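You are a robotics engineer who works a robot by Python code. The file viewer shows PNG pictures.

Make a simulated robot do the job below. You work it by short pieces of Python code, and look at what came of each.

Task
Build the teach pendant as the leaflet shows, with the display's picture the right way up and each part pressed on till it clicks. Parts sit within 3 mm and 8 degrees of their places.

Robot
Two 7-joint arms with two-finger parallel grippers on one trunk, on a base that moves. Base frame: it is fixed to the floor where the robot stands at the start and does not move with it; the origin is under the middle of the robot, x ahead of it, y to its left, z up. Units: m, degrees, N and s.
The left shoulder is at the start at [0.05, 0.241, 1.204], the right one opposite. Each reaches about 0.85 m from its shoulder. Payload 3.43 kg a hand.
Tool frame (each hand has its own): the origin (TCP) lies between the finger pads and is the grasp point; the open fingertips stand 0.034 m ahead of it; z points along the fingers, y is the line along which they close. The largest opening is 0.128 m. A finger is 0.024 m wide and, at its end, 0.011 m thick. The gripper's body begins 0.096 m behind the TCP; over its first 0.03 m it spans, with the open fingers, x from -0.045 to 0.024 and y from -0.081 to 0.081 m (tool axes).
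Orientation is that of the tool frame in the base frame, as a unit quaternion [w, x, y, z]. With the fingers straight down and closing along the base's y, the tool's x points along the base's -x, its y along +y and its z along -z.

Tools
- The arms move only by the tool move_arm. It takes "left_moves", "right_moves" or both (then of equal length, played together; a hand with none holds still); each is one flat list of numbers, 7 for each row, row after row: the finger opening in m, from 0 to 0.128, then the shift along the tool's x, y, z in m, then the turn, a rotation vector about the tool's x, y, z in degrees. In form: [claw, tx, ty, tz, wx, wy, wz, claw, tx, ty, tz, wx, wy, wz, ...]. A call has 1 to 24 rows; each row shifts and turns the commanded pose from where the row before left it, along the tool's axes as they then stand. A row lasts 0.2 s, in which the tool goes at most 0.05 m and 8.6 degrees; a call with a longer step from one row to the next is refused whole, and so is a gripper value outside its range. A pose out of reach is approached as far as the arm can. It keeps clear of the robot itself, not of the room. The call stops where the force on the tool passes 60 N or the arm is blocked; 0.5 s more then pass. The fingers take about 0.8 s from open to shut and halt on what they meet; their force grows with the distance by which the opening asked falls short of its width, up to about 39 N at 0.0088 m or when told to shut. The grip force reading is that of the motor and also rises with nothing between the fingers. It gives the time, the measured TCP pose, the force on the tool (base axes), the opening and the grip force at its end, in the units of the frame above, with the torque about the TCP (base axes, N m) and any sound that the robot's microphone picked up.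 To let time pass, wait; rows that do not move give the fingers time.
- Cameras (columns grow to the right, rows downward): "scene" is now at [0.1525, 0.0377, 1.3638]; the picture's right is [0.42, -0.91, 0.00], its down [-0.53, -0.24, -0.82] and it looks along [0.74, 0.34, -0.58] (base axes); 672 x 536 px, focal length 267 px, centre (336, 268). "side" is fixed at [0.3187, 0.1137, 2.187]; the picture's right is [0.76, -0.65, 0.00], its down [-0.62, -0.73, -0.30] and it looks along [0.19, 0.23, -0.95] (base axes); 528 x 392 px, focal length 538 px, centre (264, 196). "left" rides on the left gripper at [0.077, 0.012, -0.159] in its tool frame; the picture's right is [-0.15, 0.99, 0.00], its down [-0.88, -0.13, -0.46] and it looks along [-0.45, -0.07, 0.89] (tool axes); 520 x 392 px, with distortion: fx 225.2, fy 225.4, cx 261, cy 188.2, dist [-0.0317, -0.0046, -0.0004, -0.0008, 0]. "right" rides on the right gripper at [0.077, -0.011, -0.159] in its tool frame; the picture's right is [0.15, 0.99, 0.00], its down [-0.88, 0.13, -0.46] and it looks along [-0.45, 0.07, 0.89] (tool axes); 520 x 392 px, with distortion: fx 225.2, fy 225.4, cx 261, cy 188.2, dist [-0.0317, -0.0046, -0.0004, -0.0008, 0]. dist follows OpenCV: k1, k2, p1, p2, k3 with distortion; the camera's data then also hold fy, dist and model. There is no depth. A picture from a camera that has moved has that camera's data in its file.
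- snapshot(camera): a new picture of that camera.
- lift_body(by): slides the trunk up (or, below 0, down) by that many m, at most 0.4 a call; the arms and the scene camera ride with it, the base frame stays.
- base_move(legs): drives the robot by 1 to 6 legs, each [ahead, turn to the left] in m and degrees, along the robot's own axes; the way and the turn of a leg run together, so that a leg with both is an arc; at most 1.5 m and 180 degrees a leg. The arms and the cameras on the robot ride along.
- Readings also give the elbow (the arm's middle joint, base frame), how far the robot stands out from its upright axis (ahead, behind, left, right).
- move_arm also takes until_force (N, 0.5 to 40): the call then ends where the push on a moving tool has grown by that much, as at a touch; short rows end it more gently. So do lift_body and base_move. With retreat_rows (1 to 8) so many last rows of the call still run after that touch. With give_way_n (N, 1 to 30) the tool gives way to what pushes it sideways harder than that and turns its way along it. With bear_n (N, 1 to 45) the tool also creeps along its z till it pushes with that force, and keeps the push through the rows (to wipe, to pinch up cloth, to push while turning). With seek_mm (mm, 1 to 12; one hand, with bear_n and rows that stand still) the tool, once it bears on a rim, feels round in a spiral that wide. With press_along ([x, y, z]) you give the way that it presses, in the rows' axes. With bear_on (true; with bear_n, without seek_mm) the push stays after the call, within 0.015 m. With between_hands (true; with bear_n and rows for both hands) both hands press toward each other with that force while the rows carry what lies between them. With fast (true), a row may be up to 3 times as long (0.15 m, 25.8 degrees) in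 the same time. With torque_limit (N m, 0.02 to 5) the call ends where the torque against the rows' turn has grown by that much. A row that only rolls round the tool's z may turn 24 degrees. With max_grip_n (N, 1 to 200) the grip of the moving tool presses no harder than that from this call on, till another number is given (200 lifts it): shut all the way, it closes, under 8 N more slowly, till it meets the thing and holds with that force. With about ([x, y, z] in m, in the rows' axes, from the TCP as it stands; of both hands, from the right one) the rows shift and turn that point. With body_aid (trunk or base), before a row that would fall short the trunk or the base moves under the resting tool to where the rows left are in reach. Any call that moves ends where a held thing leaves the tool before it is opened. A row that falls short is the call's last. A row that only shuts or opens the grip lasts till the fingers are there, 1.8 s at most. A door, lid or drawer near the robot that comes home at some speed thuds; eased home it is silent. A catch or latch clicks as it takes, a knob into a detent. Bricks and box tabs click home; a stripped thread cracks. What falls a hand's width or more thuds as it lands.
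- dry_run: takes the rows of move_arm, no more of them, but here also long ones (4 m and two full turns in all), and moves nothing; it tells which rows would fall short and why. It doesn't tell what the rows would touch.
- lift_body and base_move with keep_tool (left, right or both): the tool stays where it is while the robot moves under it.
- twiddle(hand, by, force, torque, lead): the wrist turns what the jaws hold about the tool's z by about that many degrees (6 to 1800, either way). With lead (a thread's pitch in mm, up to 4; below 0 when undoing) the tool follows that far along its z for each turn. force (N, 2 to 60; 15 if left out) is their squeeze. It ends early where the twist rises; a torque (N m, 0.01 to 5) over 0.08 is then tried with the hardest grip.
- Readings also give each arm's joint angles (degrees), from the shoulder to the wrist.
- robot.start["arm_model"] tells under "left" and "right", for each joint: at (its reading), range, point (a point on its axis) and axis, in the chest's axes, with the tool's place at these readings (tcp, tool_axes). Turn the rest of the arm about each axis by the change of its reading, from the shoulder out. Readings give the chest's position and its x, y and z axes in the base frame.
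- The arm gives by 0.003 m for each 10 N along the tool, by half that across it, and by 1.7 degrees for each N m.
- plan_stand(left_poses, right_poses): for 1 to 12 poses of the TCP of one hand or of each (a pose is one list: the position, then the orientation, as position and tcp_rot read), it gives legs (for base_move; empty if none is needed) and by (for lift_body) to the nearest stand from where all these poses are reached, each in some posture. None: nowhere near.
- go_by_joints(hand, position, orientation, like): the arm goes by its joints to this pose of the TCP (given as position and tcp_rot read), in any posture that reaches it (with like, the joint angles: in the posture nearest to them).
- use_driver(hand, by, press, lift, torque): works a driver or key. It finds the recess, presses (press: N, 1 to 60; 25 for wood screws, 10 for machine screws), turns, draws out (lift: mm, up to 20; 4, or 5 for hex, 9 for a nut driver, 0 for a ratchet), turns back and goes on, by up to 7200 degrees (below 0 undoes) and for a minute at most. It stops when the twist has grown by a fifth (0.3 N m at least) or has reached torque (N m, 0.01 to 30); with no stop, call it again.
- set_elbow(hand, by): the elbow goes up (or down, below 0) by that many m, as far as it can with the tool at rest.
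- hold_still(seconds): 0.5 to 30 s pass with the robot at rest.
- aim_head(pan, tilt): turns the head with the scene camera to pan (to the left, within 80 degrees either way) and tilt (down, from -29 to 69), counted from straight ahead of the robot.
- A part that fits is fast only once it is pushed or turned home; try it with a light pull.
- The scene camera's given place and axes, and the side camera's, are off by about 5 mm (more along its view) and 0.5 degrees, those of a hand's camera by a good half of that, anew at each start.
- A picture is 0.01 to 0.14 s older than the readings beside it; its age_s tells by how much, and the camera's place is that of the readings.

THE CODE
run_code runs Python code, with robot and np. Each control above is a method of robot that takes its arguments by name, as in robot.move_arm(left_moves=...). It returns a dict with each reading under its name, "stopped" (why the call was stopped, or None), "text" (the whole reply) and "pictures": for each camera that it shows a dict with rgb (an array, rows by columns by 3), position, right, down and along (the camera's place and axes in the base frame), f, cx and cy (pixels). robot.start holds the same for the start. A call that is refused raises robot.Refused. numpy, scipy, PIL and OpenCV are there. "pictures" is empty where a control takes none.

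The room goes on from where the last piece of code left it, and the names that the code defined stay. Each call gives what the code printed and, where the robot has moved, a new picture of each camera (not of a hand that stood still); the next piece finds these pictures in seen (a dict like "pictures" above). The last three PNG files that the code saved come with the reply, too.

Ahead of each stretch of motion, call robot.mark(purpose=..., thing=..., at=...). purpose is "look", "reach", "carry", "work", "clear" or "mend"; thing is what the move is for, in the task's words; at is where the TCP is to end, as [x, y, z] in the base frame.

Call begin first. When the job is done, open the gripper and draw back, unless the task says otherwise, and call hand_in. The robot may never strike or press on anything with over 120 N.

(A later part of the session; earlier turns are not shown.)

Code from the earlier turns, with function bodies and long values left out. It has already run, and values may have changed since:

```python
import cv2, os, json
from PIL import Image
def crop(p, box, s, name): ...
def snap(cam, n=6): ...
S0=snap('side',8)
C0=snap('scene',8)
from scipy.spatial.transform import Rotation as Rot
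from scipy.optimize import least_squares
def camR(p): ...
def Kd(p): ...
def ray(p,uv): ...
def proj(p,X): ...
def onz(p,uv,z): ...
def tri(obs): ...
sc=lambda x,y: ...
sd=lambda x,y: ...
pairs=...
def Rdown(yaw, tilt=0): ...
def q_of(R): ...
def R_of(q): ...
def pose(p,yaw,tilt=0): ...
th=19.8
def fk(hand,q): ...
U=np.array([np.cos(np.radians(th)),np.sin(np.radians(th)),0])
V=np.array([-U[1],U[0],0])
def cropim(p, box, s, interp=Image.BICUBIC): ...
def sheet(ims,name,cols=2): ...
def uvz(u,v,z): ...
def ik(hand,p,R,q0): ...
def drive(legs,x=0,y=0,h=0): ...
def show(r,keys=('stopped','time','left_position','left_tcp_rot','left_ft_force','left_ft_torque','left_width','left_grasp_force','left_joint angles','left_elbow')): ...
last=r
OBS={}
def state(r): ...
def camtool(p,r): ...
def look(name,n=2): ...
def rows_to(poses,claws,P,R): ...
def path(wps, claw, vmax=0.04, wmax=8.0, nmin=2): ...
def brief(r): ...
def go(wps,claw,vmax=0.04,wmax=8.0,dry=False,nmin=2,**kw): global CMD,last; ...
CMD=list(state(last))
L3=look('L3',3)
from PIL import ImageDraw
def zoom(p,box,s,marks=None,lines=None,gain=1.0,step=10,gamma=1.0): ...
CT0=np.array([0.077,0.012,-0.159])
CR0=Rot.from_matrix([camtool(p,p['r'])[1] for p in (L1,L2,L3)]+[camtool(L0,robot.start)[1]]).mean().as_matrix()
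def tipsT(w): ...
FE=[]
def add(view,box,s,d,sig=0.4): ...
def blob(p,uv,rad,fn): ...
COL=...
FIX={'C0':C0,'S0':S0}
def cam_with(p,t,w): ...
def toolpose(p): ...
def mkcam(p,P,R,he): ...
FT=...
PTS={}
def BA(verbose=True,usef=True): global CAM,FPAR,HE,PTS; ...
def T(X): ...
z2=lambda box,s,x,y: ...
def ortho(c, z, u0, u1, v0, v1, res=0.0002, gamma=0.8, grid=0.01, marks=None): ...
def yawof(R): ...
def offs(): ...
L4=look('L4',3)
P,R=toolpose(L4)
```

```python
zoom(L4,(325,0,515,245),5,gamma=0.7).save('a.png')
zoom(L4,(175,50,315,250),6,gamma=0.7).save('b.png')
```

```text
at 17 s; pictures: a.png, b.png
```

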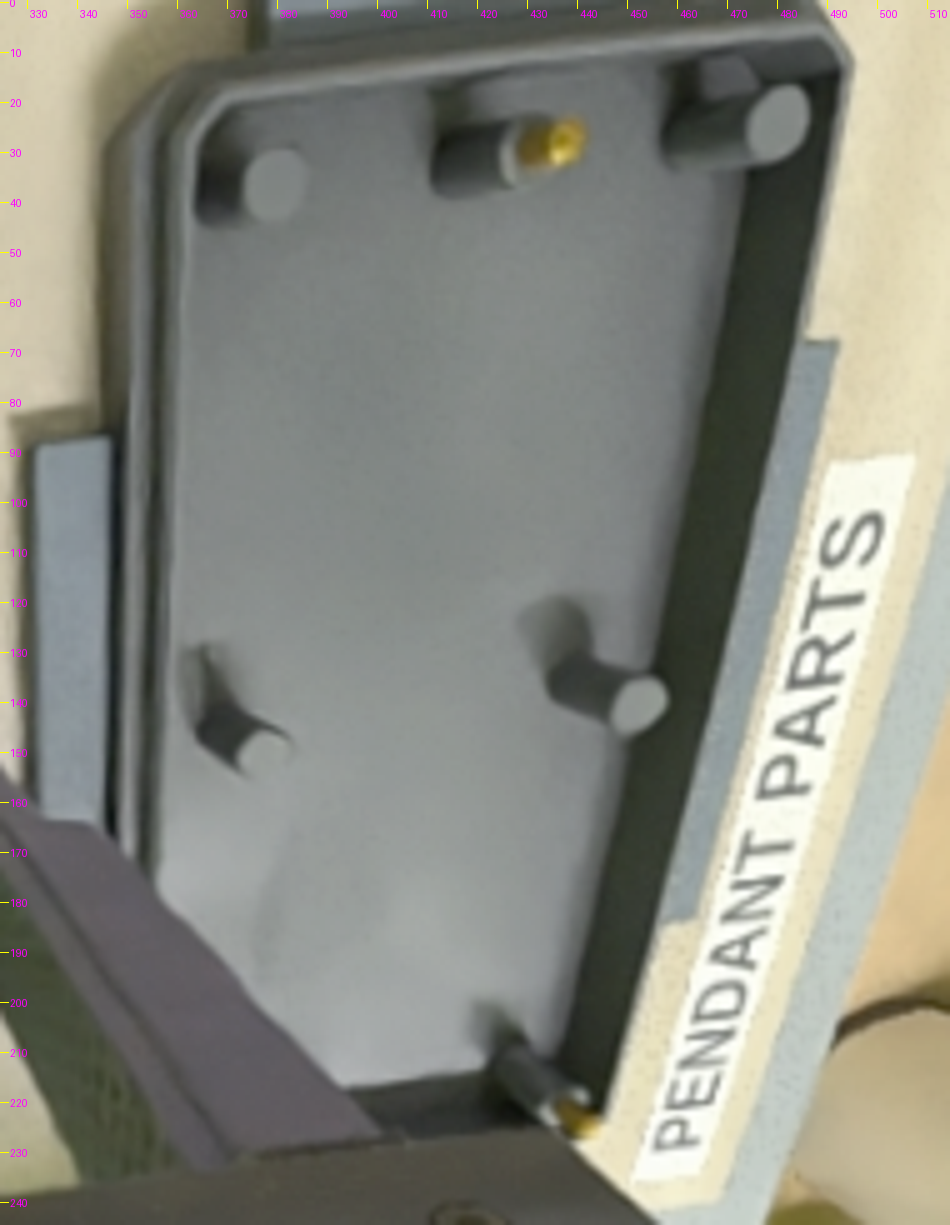

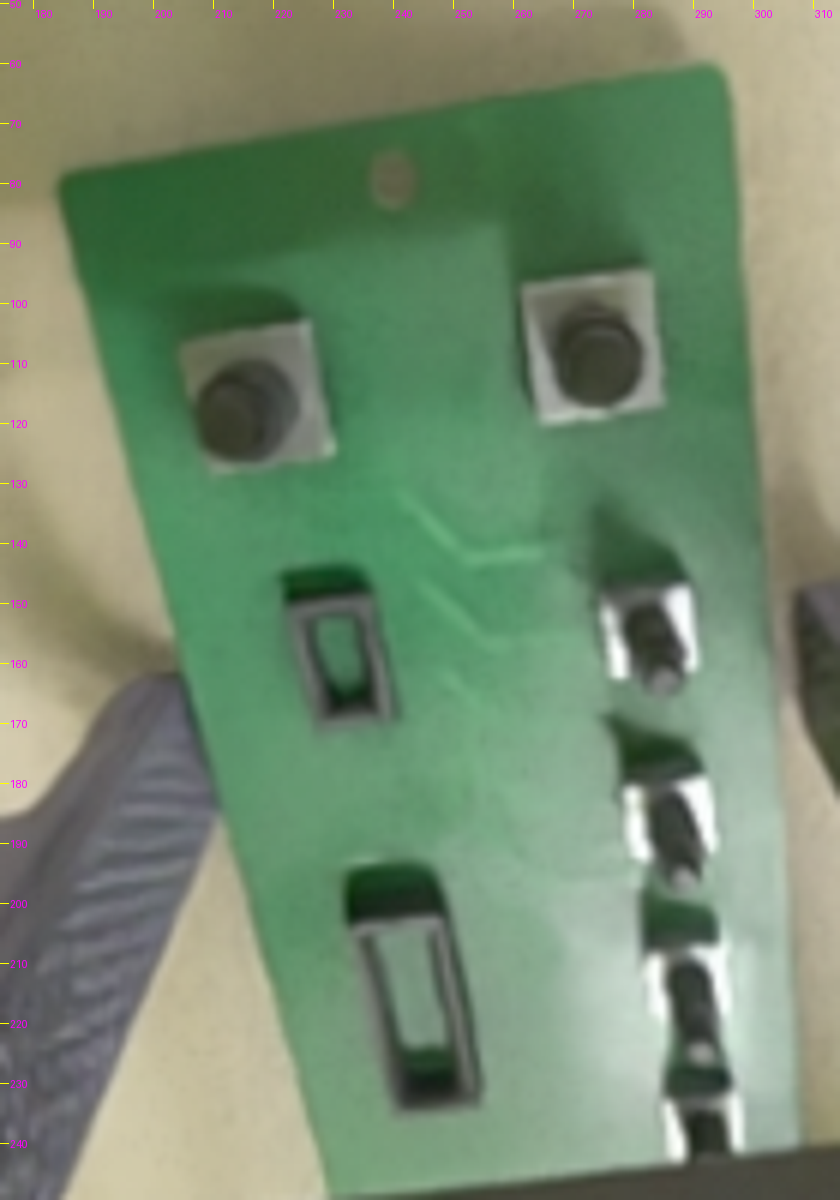

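```python
add('L4',(325,0),5,dict(poBR=(274,185),poFR=(778,122),poBM=(263,752),poFM=(638,705),pin2=(569,139),pin1=(588,1124),labFR=(917,452),labBR=(828,463),labBL=(633,1185),labFL=(700,1177),matFL=(724,1203)))
add('L4',(175,50),6,dict(pcbBR=(55,177),pcbFR=(727,58),slot=(393,179),stE=(226,421),stK=(599,362),st4=(665,680),st3=(682,878),st2=(700,1053),
   sk1=(288,602),sk2=(372,592),sk3=(399,717),sk4=(316,727),dk1=(350,922),dk2=(445,912),dk3=(483,1105),dk4=(394,1113)))
add('L3',(200,50),7,dict(st4=(623,630),st3=(641,820),st2=(657,988),sk1=(287,571),sk2=(359,562),sk3=(378,684),sk4=(305,692),dk1=(326,876),dk2=(418,867),dk3=(447,1060),dk4=(366,1068)))
add('L2',(100,80),7,dict(st4=(508,548),sk1=(271,503),sk2=(340,493),sk3=(372,585),sk4=(303,593)),0.6)
for v,k,uv in [('L4','red',(73,176)),('L4','blue',(19,95))]:
    c,n=blob(OBS[v],uv,28,COL[k]); FE.append((v,k,c,0.9))
BA(); offs()
```

```text
HE mm [-0.6551  1.8326  1.5267] +- [0.9415 0.5827 1.5904] deg [-0.1994  0.1274  0.1539] +- [0.153  0.1254 0.1151] finger [ 1.594  -0.1086] cost 48.27645479542316 164
C0 [-2.276  -4.3696 -4.4525] [-0.3115 -0.3345 -0.1372]
L1 [ 0.158  -0.1661  0.0971] [ 0.0102 -0.0318 -0.0172]
L2 [ 0.2634 -0.1525  0.0793] [ 0.0133 -0.06    0.0326]
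L3 [-0.084   0.0745 -0.4501] [-0.0101 -0.002  -0.0252]
L4 [-0.3206  0.2408  0.2258] [-0.0181  0.0531 -0.0287]
S0 [-1.5553  2.7062  2.3732] [-0.0732  0.0765  0.2595]
   pcbBR [757.3  29.2 882.1] +- [0.7 0.8 2.5] res [('L3', 0.4), ('L2', 0.1), ('L1', 0.1), ('C0', 0.3), ('S0', 1.4), ('L4', 0.5)]
   pcbFR [676.6  28.9 883.5] +- [0.4 0.6 2.2] res [('L3', 0.4), ('L2', 0.4), ('L1', 0.4), ('C0', 0.7), ('S0', 1.4), ('L4', 0.3)]
   pcbFL [675.9 198.4 885. ] +- [0.6 1.2 2.4] res [('L3', 0.2), ('L2', 0.4), ('L1', 0.1), ('C0', 0.6), ('S0', 0.9)]
   pcbBL [757.2 200.9 882.3] +- [0.7 1.8 2.9] res [('L3', 0.3), ('L1', 0.6), ('C0', 0.4), ('S0', 0.6)]
    slot [717.2  35.9 882.8] +- [0.5 0.7 2.3] res [('L3', 0.2), ('L2', 0.2), ('L1', 0.4), ('L4', 0.1)]
    hole [683.  192.9 883.3] +- [0.6 1.3 2.5] res [('L3', 0.3), ('L2', 0.4), ('L1', 0.2)]
     stE [738.   57.5 905.7] +- [0.6 0.9 2.5] res [('L3', 0.7), ('L2', 0.8), ('L4', 0.7)]
     stK [696.2  57.5 905.4] +- [0.4 0.7 2.2] res [('L3', 0.2), ('L2', 0.4), ('L4', 0.3)]
    poBR [621.7  23.3 889.1] +- [0.5 0.6 2.1] res [('L3', 0.2), ('L2', 0.6), ('L4', 0.2)]
    poFR [553.9  23.1 889.8] +- [0.6 0.6 1.9] res [('L3', 0.1), ('L2', 0.4), ('L1', 0.6), ('L4', 0.2)]
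    poBM [617.7 102.4 888.6] +- [0.6 0.7 2.1] res [('L3', 0.6), ('L2', 0.1), ('L4', 0.5)]
    poFM [558. 102. 890.] +- [0.7 0.6 2. ] res [('L3', 0.1), ('L2', 0.1), ('L4', 0.1)]
    pin2 [588.   23.2 897.1] +- [0.5 0.6 2. ] res [('L3', 0.4), ('L2', 0.9), ('L1', 0.2), ('L4', 0.2)]
    pin1 [553.1 181.8 895.6] +- [1.  0.9 2.2] res [('L3', 0.5), ('L2', 0.4), ('L4', 0.7)]
   labFR [500.5  72.2 869.6] +- [0.8 0.6 2. ] res [('L3', 0.1), ('L2', 0.3), ('L1', 0.4), ('L4', 0.2)]
   labBR [516.5  72.1 869.6] +- [0.7 0.6 2. ] res [('L3', 0.1), ('L2', 0.2), ('L1', 0.2), ('L4', 0.1)]
   labBL [518.5 219.8 872.9] +- [1.2 1.  2.3] res [('L3', 0.6), ('L2', 0.3), ('L4', 0.3)]
   labFL [501.9 221.9 871. ] +- [1.3 1.  2.3] res [('L3', 0.3), ('L2', 0.2), ('L4', 0.1)]
   matFL [493.8 230.9 870.7] +- [1.1 0.9 2.2] res [('L3', 0.4), ('L2', 0.0), ('C0', 0.5), ('S0', 1.2), ('L4', 0.3)]
    poBL [621.9 180.5 890.6] +- [0.7 6.  9.5] res [('L2', 0.1), ('L1', 0.2)]
   matBL [912.  233.2 869.7] +- [2.2 3.1 4. ] res [('L1', 0.1), ('C0', 0.3), ('S0', 0.3)]
     red [877.   88.1 883.5] +- [1.9 1.7 3.2] res [('L1', 0.4), ('C0', 0.2), ('S0', 0.6), ('L2', 0.3), ('L3', 0.3), ('L4', 0.4)]
   matFR [ 497.3 -229.9  863.1] +- [3.3 1.9 6.7] res [('C0', 0.4), ('S0', 0.5)]
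   matBR [ 912.2 -225.8  868.7] +- [4.7 2.  6.2] res [('C0', 0.2), ('S0', 0.1)]
    blue [892.9  17.7 877.9] +- [2.4 1.3 3.4] res [('C0', 0.1), ('S0', 0.3), ('L2', 0.1), ('L3', 0.0), ('L4', 0.1)]
   green [812.5 -53.1 878.5] +- [3.2 1.1 4.1] res [('C0', 0.1), ('S0', 0.1), ('L2', 0.1)]
  orange [ 885.1 -187.5  875.3] +- [4.2 1.6 5.7] res [('C0', 0.1), ('S0', 0.0), ('L1', 0.2)]
   black [ 818.2 -179.7  878.4] +- [3.9 1.8 5.7] res [('C0', 0.2), ('S0', 0.1)]
   white [ 708.9 -193.2  878.8] +- [3.5 1.6 5.6] res [('C0', 0.2), ('S0', 0.1)]
  purple [ 729.  -117.5  882.3] +- [2.8 1.4 5.1] res [('C0', 0.2), ('S0', 0.0), ('L1', 0.2)]
    disp [ 801.5 -117.   897.9] +- [3.5 1.7 5.2] res [('C0', 0.1), ('S0', 0.1)]
      h1 [661.9 -77.9 895.8] +- [2.9 1.6 5.1] res [('C0', 0.1), ('S0', 0.1)]
      h4 [577.3 -77.9 896.3] +- [2.7 1.5 5.2] res [('C0', 0.0), ('S0', 0.0)]
      hk [539.7 -80.5 897.5] +- [2.6 1.5 5.4] res [('C0', 0.0), ('S0', 0.0)]
      he [ 539.1 -122.1  898.1] +- [2.8 1.5 5.6] res [('C0', 0.1), ('S0', 0.1)]
     st4 [692.8  95.3 905.6] +- [0.5 0.9 2.4] res [('L4', 0.4), ('L3', 0.3), ('L2', 0.8)]
     st3 [693.1 124.3 904.4] +- [1.  1.9 4.3] res [('L4', 0.1), ('L3', 0.2)]
     st2 [693.2 151.8 906.3] +- [1.1 2.2 3.8] res [('L4', 0.2), ('L3', 0.2)]
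     sk1 [740.   84.  888.2] +- [0.5 1.  2.8] res [('L4', 0.2), ('L3', 0.2), ('L2', 0.7)]
     sk2 [729.4  85.4 884. ] +- [0.5 1.  2.8] res [('L4', 0.1), ('L3', 0.3), ('L2', 0.5)]
     sk3 [729.3 103.7 884.9] +- [0.5 1.1 2.7] res [('L4', 0.2), ('L3', 0.3), ('L2', 0.2)]
     sk4 [740.3 102.1 888.6] +- [0.5 1.1 2.8] res [('L4', 0.2), ('L3', 0.3), ('L2', 0.2)]
     dk1 [742.5 133.9 887.4] +- [0.5 2.4 4.6] res [('L4', 0.3), ('L3', 0.4)]
     dk2 [727.7 133.8 888.6] +- [0.6 2.3 4.5] res [('L4', 0.1), ('L3', 0.1)]
     dk3 [728.1 170.9 887.5] +- [0.7 2.7 4.2] res [('L4', 0.1), ('L3', 0.2)]
     dk4 [742.3 169.6 888.6] +- [0.6 2.7 4.1] res [('L4', 0.0), ('L3', 0.0)]
L1 P [ 548.5 -163.9 1193.1] P-cmd [ 0.1 -1.7 -0.2] rot err (uvz axes) [-0.0172  0.0162 -0.046 ] yaw -25.81
L2 P [589.8  97.9 998.6] P-cmd [-0.2 -2.1 -1.4] rot err (uvz axes) [-0.3974 -0.2849 -0.0019] yaw 90.00
L3 P [725.6 109.3 964.4] P-cmd [ 2.6 -2.7 -0.6] rot err (uvz axes) [-0.0806  0.2394 -0.0135] yaw 89.99
L4 P [716.  110.  903.9] P-cmd [ 1.2 -0.8  1.1] rot err (uvz axes) [ 0.0422  0.029  -0.0894] yaw 89.90
at 17 s; pictures: none, as the robot has not moved
```

```python
print(last['pictures'].keys())
def now():
    p=last['pictures'].get('left')
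    if p is None: p=robot.snapshot(camera='left')['pictures']['left']
    q=dict(p); q['r']=last; return toolpose(q)
def rel(du=0,dv=0,dz=0,dyaw=0):
    return (CMD[0]+uvz(du,dv,dz),Rot.from_euler('z',dyaw,degrees=True).as_matrix()@CMD[1])
def grip(w,n=1,**kw):
    global last
    last=robot.move_arm(left_moves=[w,0,0,0,0,0,0]*n,**kw); brief(last); return last
def pnow(tag=''):
    P,R=now(); print(tag,'P',T(P)*1e3,'yaw %.2f'%yawof(R),'z axis (u,v) deg',np.degrees(T(R[:,2])[:2])); return P,R
go([rel(0.0008,0.003,0.009,0.1)],0.086,vmax=0.005)
P,R=pnow()
```

```text
dict_keys([])
t 17.6 stopped None uvz [0.7171 0.1124 0.9126] cmd [0.7156 0.1138 0.9118] yaw-th 89.99 zaxis [ 0.0054 -0.0062 -1.    ] 
  F [-0.3, -0.2, 0.2] T [0.03, 0.0, -0.02] w 0.0861 g 0.0 q [43.0, 105.5, -64.2, 98.8, -81.0, 68.4, -69.8] chest z 1.2011 ["left joints allow a turn about the tool's z of: [100.0, -240.0]"]
 P [717.4 112.5 912.4] yaw 89.97 z axis (u,v) deg [ 0.1318 -0.424 ]
at 18 s; pictures: scene, left, side
```

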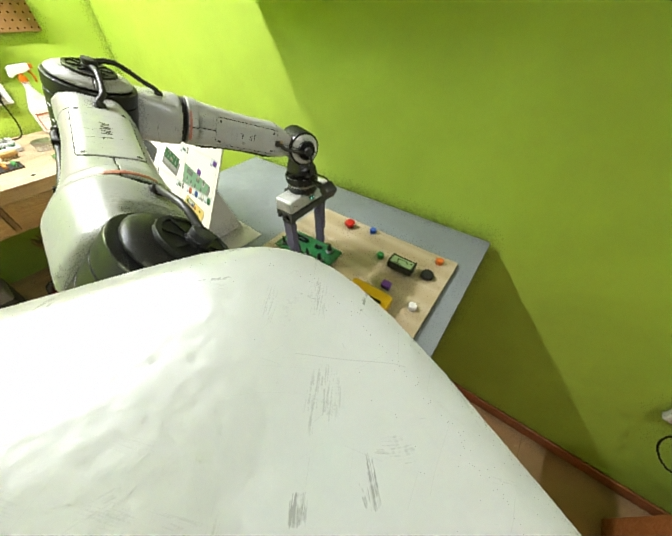

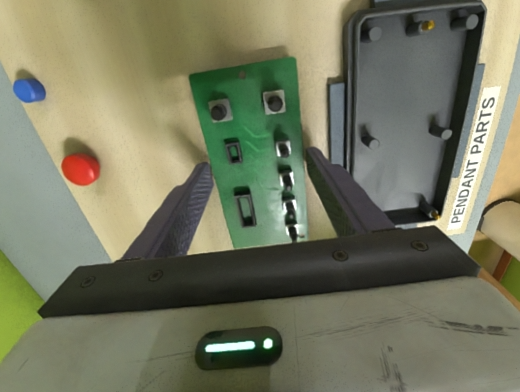

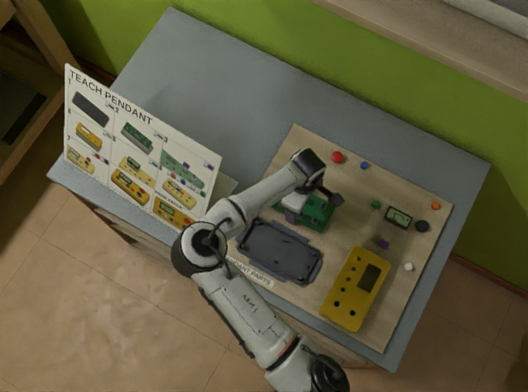

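```python
CMD=[uvz(0.7170,0.1155,0.9127),Rdown(th+90.1)]
def go(wps,claw,vmax=0.04,wmax=8.0,dry=False,nmin=2,**kw):
    global last,CMD
    poses,claws=path(wps,claw,vmax,wmax,nmin)
    if dry:
        rows=rows_to(poses,claws,*CMD); print(len(poses),robot.dry_run(left_moves=rows[:24*7])['text']); return
    for i in range(0,len(poses),24):
        ps=poses[i:i+24]; start=CMD[0].copy()
        rows=rows_to(ps,claws[i:i+24],*CMD)
        last=robot.move_arm(left_moves=rows,**kw)
        CMD=[ps[-1][0].copy(),ps[-1][1].copy()]
        if last['stopped']:
            P=state(last)[0]; pts=[start]+[a for a,_ in ps]; best=None
            for j in range(len(ps)):
                d=pts[j+1]-pts[j]; t=np.clip((P-pts[j])@d/max(d@d,1e-12),0,1); c=pts[j]+t*d
                if best is None or np.linalg.norm(c-P)<best[0]: best=(np.linalg.norm(c-P),c,ps[j][1])
            CMD=[best[1],best[2].copy()]; break
    brief(last); return last
grip(0.0)
L5=look('L5',2); P,R=toolpose(L5); print(T(P),yawof(R))
robot.mark(purpose='carry',thing='circuit board',at=[float(a) for a in uvz(0.588,0.1005,0.921)])
if 0.072<last['left_width']<0.084:
    go([rel(dz=0.03)],0.0,vmax=0.015)
    L6=look('L6',3); P,R=toolpose(L6); print(T(P),yawof(R))
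    sheet([zoom(L5,(175,45,335,255),4.5,gamma=0.7),zoom(L6,(175,45,335,255),4.5,gamma=0.7)],'a.png')
```

```text
t 18.8 stopped None uvz [0.7171 0.1125 0.9125] cmd [0.717  0.1155 0.9127] yaw-th 89.99 zaxis [ 0.0065 -0.0046 -1.    ] 
  F [-0.4, 0.6, 0.3] T [0.01, -0.04, -0.01] w 0.081 g 39.2 q [43.0, 105.6, -64.3, 98.9, -81.0, 68.3, -69.8] chest z 1.2011 ['left_mean force: [-0.07, 0.06, -0.05]', 'right_mean force: [-0.26, 0.07, 0.15]', "left joints allow a turn about the tool's z of: [100.0, -240.0]"]
[0.7174 0.1126 0.9123] 89.9683468819756
t 19.7 stopped None uvz [0.7154 0.113  0.9407] cmd [0.717  0.1155 0.9427] yaw-th 89.99 zaxis [ 0.0065 -0.0046 -1.    ] 
  F [0.3, 0.2, -1.8] T [0.0, -0.01, 0.03] w 0.081 g 39.1 q [44.0, 107.2, -60.9, 99.7, -79.8, 72.5, -69.8] chest z 1.2011 ["left joints allow a turn about the tool's z of: [100.0, -240.0]"]
[0.717  0.1107 0.9404] 89.9546037280888
at 20 s; pictures: scene, left, side, a.png
```

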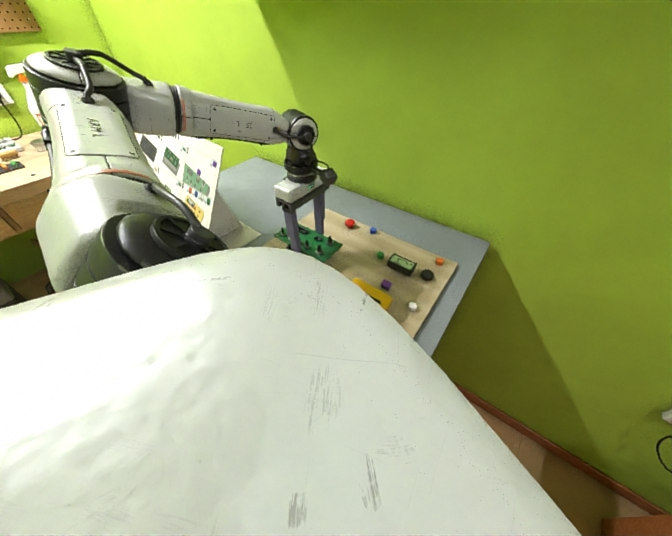

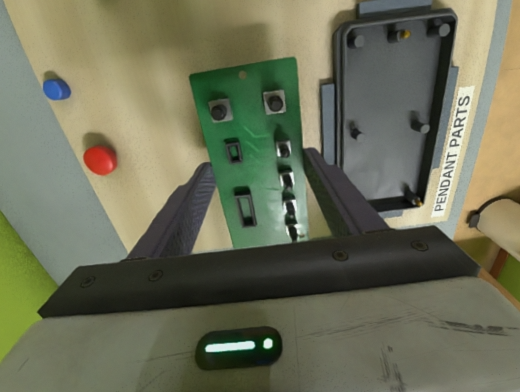

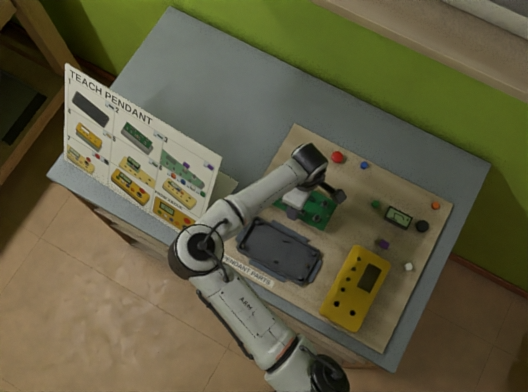

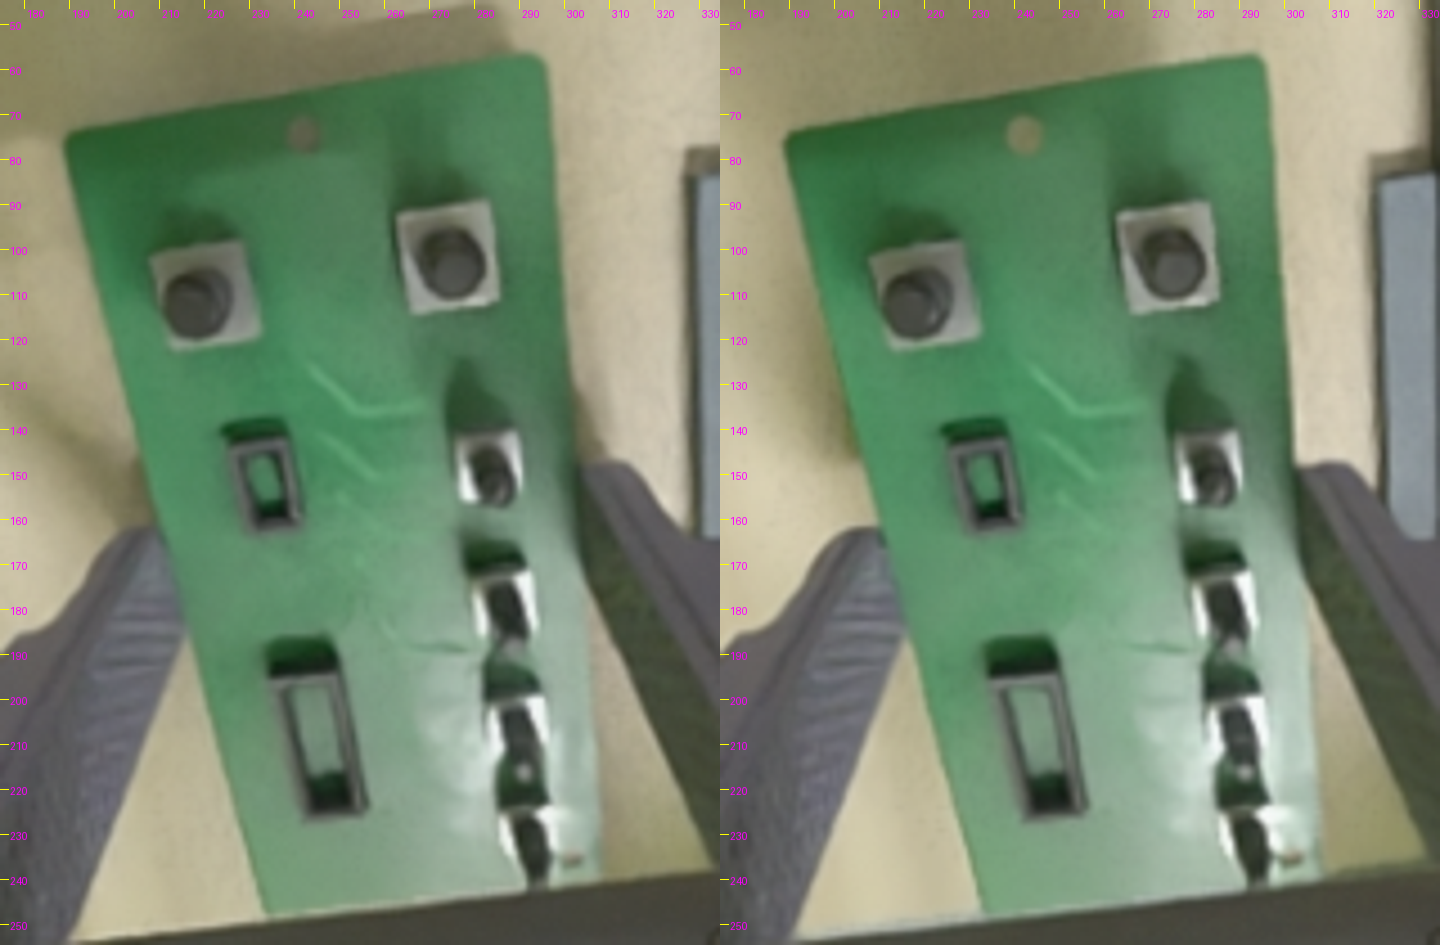

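```python
Rw=Rdown(th+90.05)
go([(uvz(0.69,0.112,0.955),Rw),(uvz(0.60,0.104,0.955),Rw),(uvz(0.588,0.1035,0.946),Rw),(uvz(0.588,0.1035,0.936),Rw)],0.0,vmax=0.03)
L7=look('L7',3); P,R=toolpose(L7); print(T(P),yawof(R))
c=mkcam(L7,P,R,HE)
zoom(L7,(160,20,350,255),5,gamma=0.7,marks=proj(c,[PTS[k] for k in('pin1','pin2','labFR','labBR')])).save('a.png')
```

```text
t 21.3 stopped None uvz [0.5856 0.1003 0.9324] cmd [0.588  0.1035 0.936 ] yaw-th 89.99 zaxis [ 0.0065 -0.0046 -1.    ] 
  F [-0.1, -0.3, -2.0] T [0.04, 0.01, 0.0] w 0.081 g 38.8 q [48.1, 128.5, -77.5, 126.6, -81.2, 57.8, -65.7] chest z 1.2024 ["left joints allow a turn about the tool's z of: [100.0, -280.0]"]
[0.5863 0.0995 0.9324] 89.93286761030609
at 21 s; pictures: scene, left, side, a.png
```

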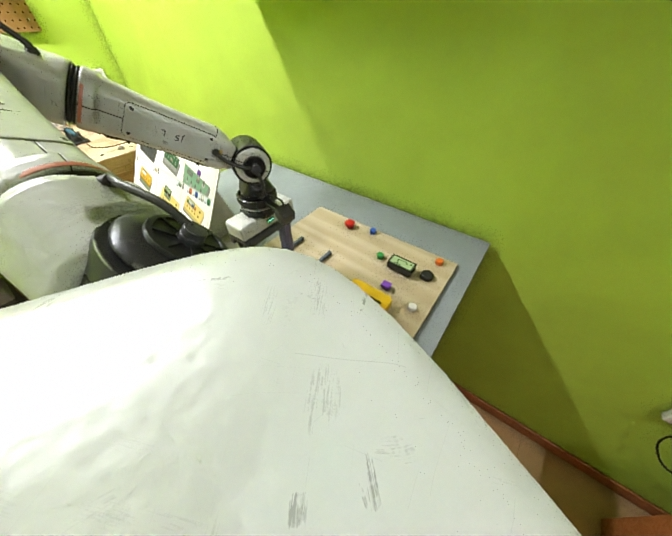

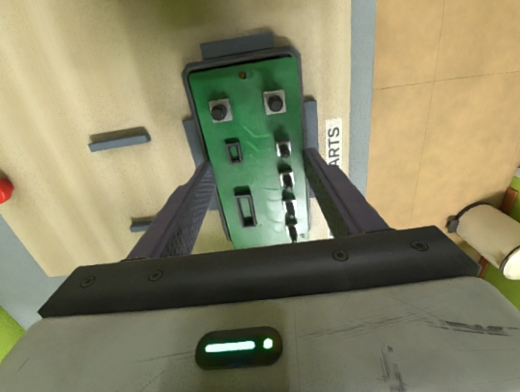

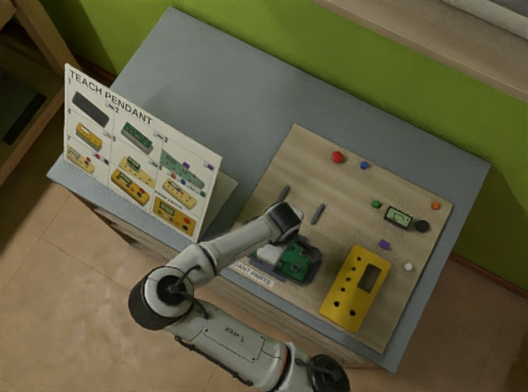

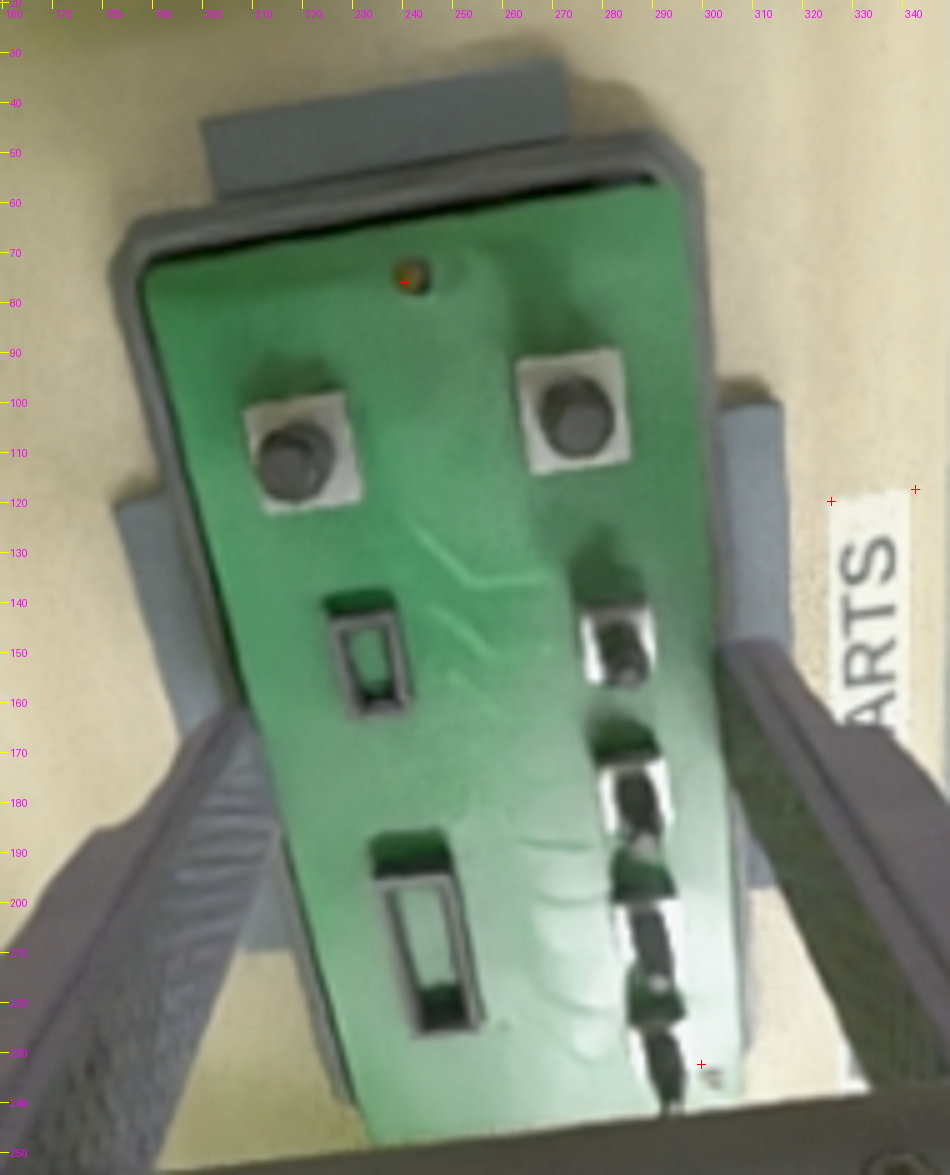

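```python
go([rel(0.0011,0.0008,-0.002),rel(0.0011,0.0008,-0.015)],0.0,vmax=0.0015,until_force=5)
L8=look('L8',3); P,R=toolpose(L8); print(T(P),yawof(R))
c=mkcam(L8,P,R,HE)
zoom(L8,(160,20,350,255),5,gamma=0.7).save('a.png')
```

```text
t 23.5 stopped stopped in row 8 (left hand): the force on the tool changed by as much as was asked; the commanded pose now lies on the row's line, as far along as the tool got uvz [0.5879 0.1    0.9297] cmd [0.5891 0.1043 0.9297] yaw-th 90.15 zaxis [ 0.0026 -0.0067 -1.    ] 
  F [0.7, -2.8, 1.1] T [-0.04, 0.04, 0.04] w 0.081 g 39.2 q [47.8, 127.6, -77.9, 125.7, -81.4, 57.4, -65.8] chest z 1.2042 ["left joints allow a turn about the tool's z of: [100.0, -290.0]", "stopped in row 8 (left hand): the force on the tool changed by as much as was asked; the commanded pose now lies on the row's line, as far along as the tool got"]
[0.5892 0.1005 0.9295] 90.05207577694303
at 23 s; pictures: scene, left, side, a.png
```

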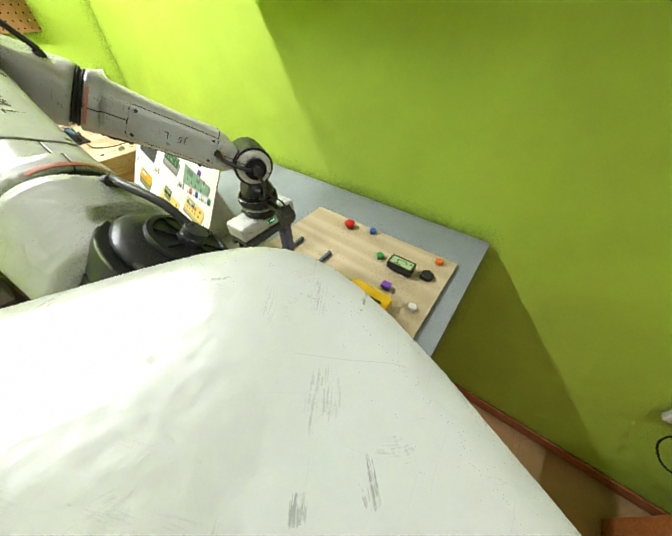

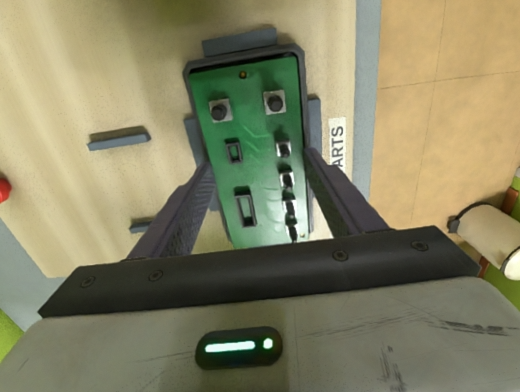

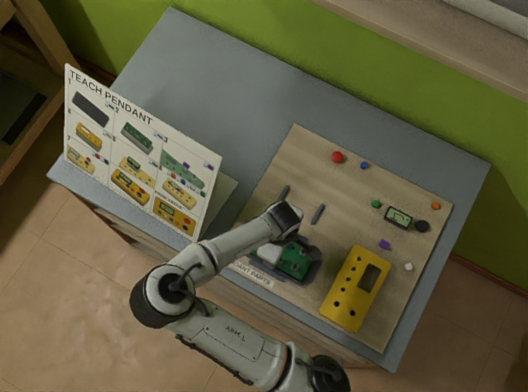

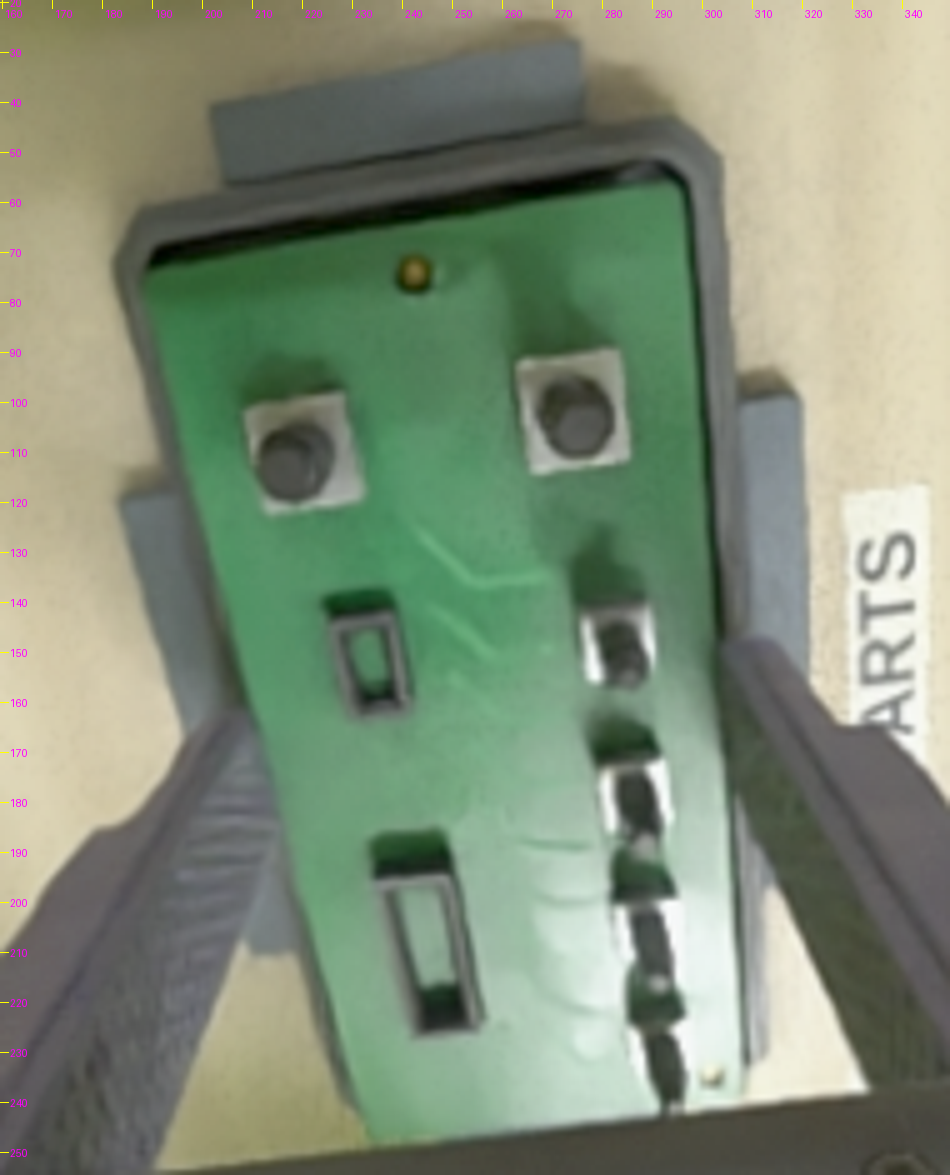

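```python
go([rel(-0.0002,-0.0009,-0.001),rel(-0.0002,-0.0009,-0.012)],0.0,vmax=0.0015,until_force=8)
L9=look('L9',2); P,R=toolpose(L9); print(T(P),yawof(R))
zoom(L9,(160,20,350,255),5,gamma=0.7).save('a.png')
```

```text
t 25.9 stopped stopped in row 10 (left hand): the force on the tool changed by as much as was asked; the commanded pose now lies on the row's line, as far along as the tool got uvz [0.5893 0.1016 0.9222] cmd [0.5889 0.1034 0.9222] yaw-th 89.99 zaxis [ 0.0033 -0.0023 -1.    ] 
  F [-2.1, -3.6, 0.2] T [-0.02, -0.01, 0.06] w 0.081 g 39.1 q [47.4, 126.9, -78.6, 125.6, -82.4, 56.4, -65.2] chest z 1.2041 ["left joints allow a turn about the tool's z of: [100.0, -300.0]", "stopped in row 10 (left hand): the force on the tool changed by as much as was asked; the commanded pose now lies on the row's line, as far along as the tool got"]
[0.5888 0.1007 0.9227] 89.99748595539668
at 26 s; pictures: scene, left, side, a.png
```

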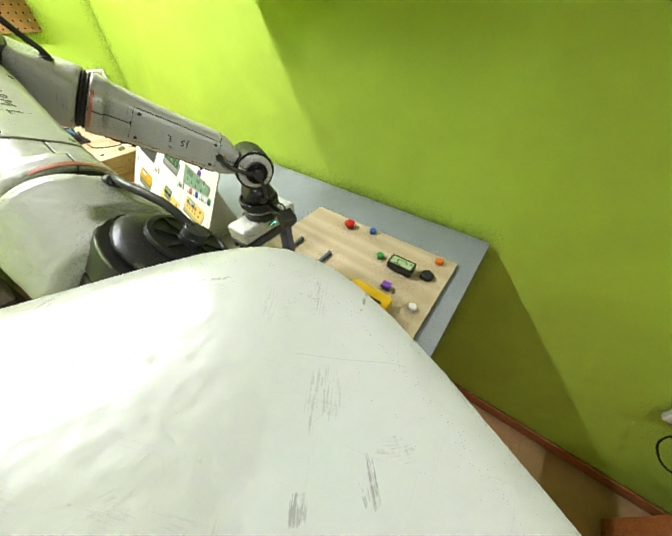

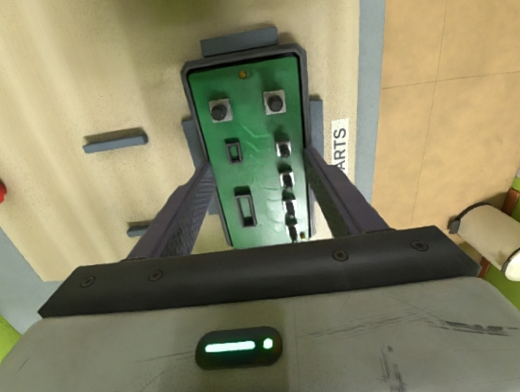

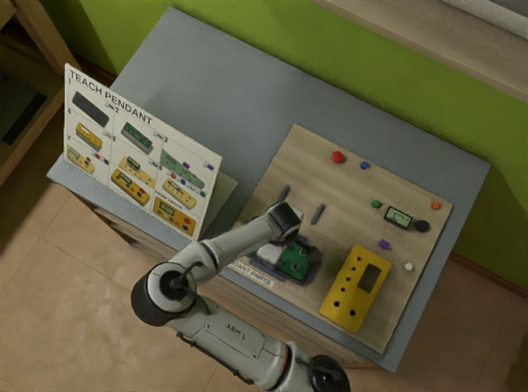

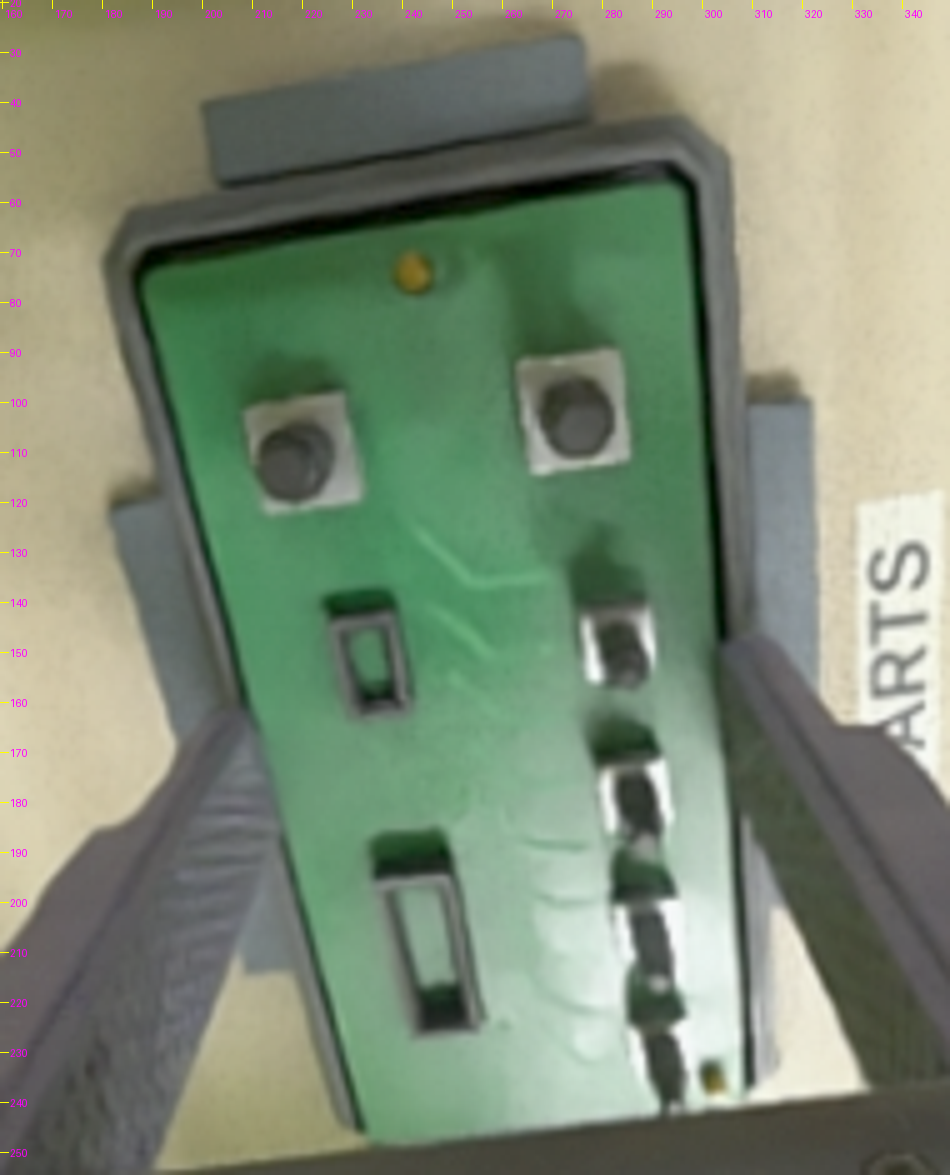

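```python
def press(n,claw=0.0,rows=5,du=0,dv=0,**kw):
    global last,CMD
    d=CMD[1].T@uvz(du,dv,0)
    P0=state(last)[0]
    last=robot.move_arm(left_moves=[claw,float(d[0]),float(d[1]),0,0,0,0]+[claw,0,0,0,0,0,0]*(rows-1),bear_n=n,**kw)
    CMD[0]=CMD[0]+uvz(du,dv,0); CMD[0][2]=state(last)[0][2]
    brief(last); return last
robot.mark(purpose='work',thing='circuit board',at=[float(a) for a in uvz(0.5885,0.1005,0.9205)])
press(20,du=-0.0004,dv=-0.0004)
L10=look('L10',2); P,R=toolpose(L10); print(T(P),yawof(R))
zoom(L10,(160,20,350,255),5,gamma=0.7).save('a.png')
```

```text
t 27.0 stopped None uvz [0.5893 0.1015 0.922 ] cmd [0.5885 0.103  0.922 ] yaw-th 90.15 zaxis [ 0.0077 -0.003  -1.    ] 
  F [-0.4, -1.1, 20.1] T [-0.15, 0.12, 0.04] w 0.081 g 38.9 q [47.2, 126.7, -78.8, 125.3, -82.4, 56.1, -65.3] chest z 1.2042 ['left_mean force: [-1.08, -2.05, 18.28]', 'right_mean force: [0.17, 0.09, 0.18]', "left joints allow a turn about the tool's z of: [100.0, -240.0]"]
[0.5886 0.1004 0.9219] 90.06363908263654
at 27 s; pictures: scene, side, a.png
```

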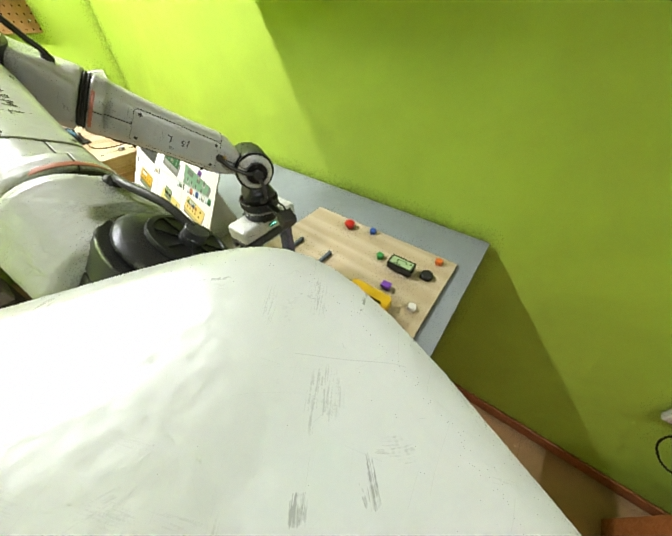

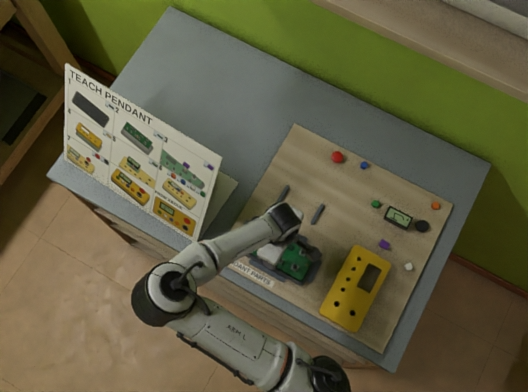

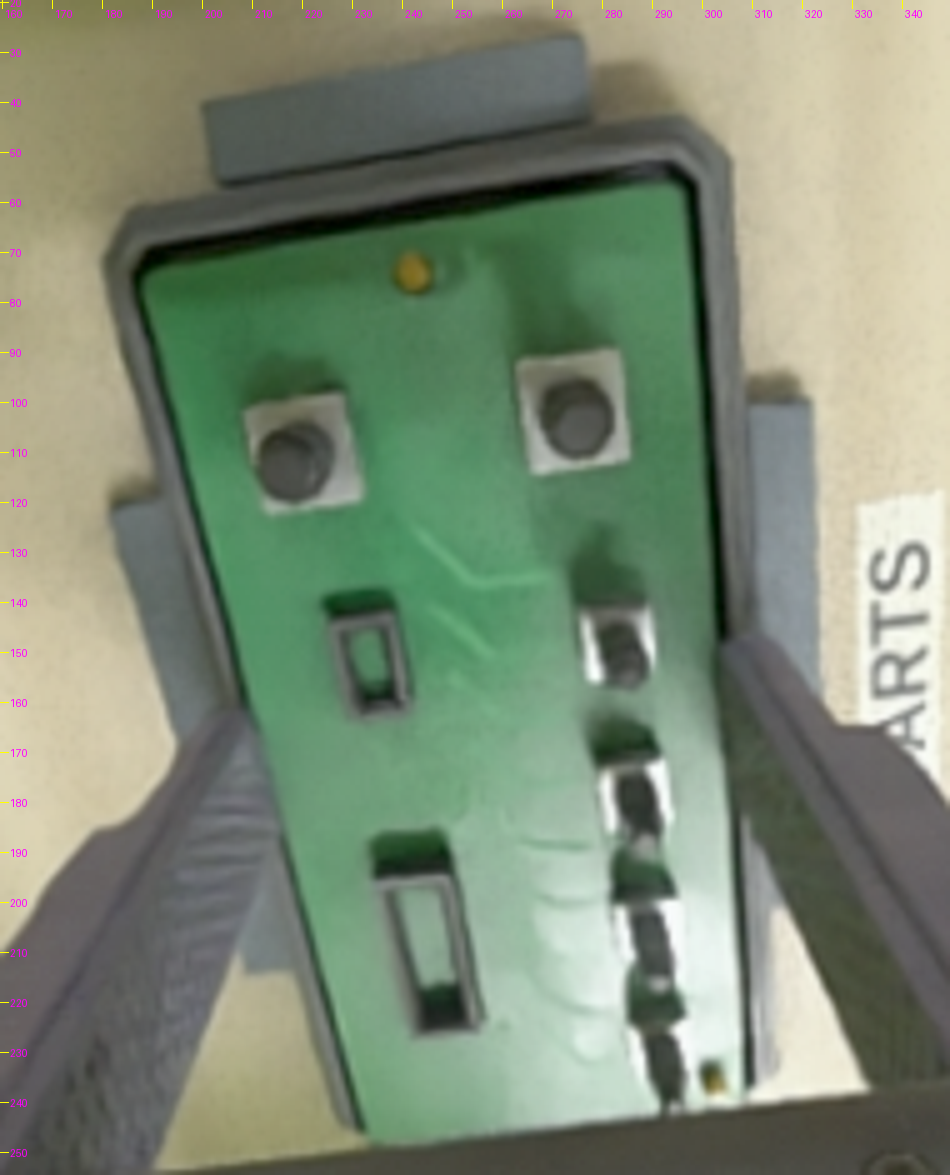

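```python
grip(0.089)
go([rel(0,0.0015,0.011)],0.089,vmax=0.006)
pnow()
grip(0.064)
L11=look('L11',2); P,R=toolpose(L11); print(T(P),yawof(R))
zoom(L11,(160,20,350,255),5,gamma=0.7).save('a.png')
```

```text
t 28.6 stopped None uvz [0.5894 0.1015 0.9223] cmd [0.5885 0.103  0.922 ] yaw-th 90.15 zaxis [ 0.0049 -0.0034 -1.    ] 
  F [-0.4, -0.4, -0.8] T [0.02, 0.0, -0.03] w 0.0889 g 0.1 q [47.2, 127.0, -78.5, 125.7, -82.4, 56.2, -65.1] chest z 1.2031 ['left_mean force: [-0.21, -0.7, -0.07]', 'right_mean force: [-0.05, 0.03, 0.09]', "left joints allow a turn about the tool's z of: [100.0, -300.0]"]
t 29.4 stopped None uvz [0.5867 0.1024 0.9271] cmd [0.5885 0.1045 0.933 ] yaw-th 90.24 zaxis [ 0.0049 -0.0034 -1.    ] 
  F [0.2, -0.2, 0.1] T [0.02, -0.02, -0.04] w 0.0889 g 0.1 q [47.4, 127.8, -78.3, 125.7, -81.6, 56.6, -65.9] chest z 1.2031 ["left joints allow a turn about the tool's z of: [100.0, -300.0]"]
 P [586.4 102.4 926.3] yaw 90.16 z axis (u,v) deg [ 0.1891 -0.3438]
t 30.6 stopped None uvz [0.5867 0.1025 0.9271] cmd [0.5885 0.1045 0.933 ] yaw-th 90.24 zaxis [ 0.0049 -0.0034 -1.    ] 
  F [0.2, -1.3, -0.5] T [0.0, 0.01, 0.0] w 0.064 g 0.0 q [47.4, 127.8, -78.3, 125.7, -81.6, 56.6, -65.9] chest z 1.2031 ['left_mean force: [0.05, -0.34, 0.01]', 'right_mean force: [-0.03, 0.19, -0.26]', "left joints allow a turn about the tool's z of: [100.0, -300.0]"]
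[0.5865 0.1024 0.9263] 90.16191540314581
at 31 s; pictures: scene, left, side, a.png
```

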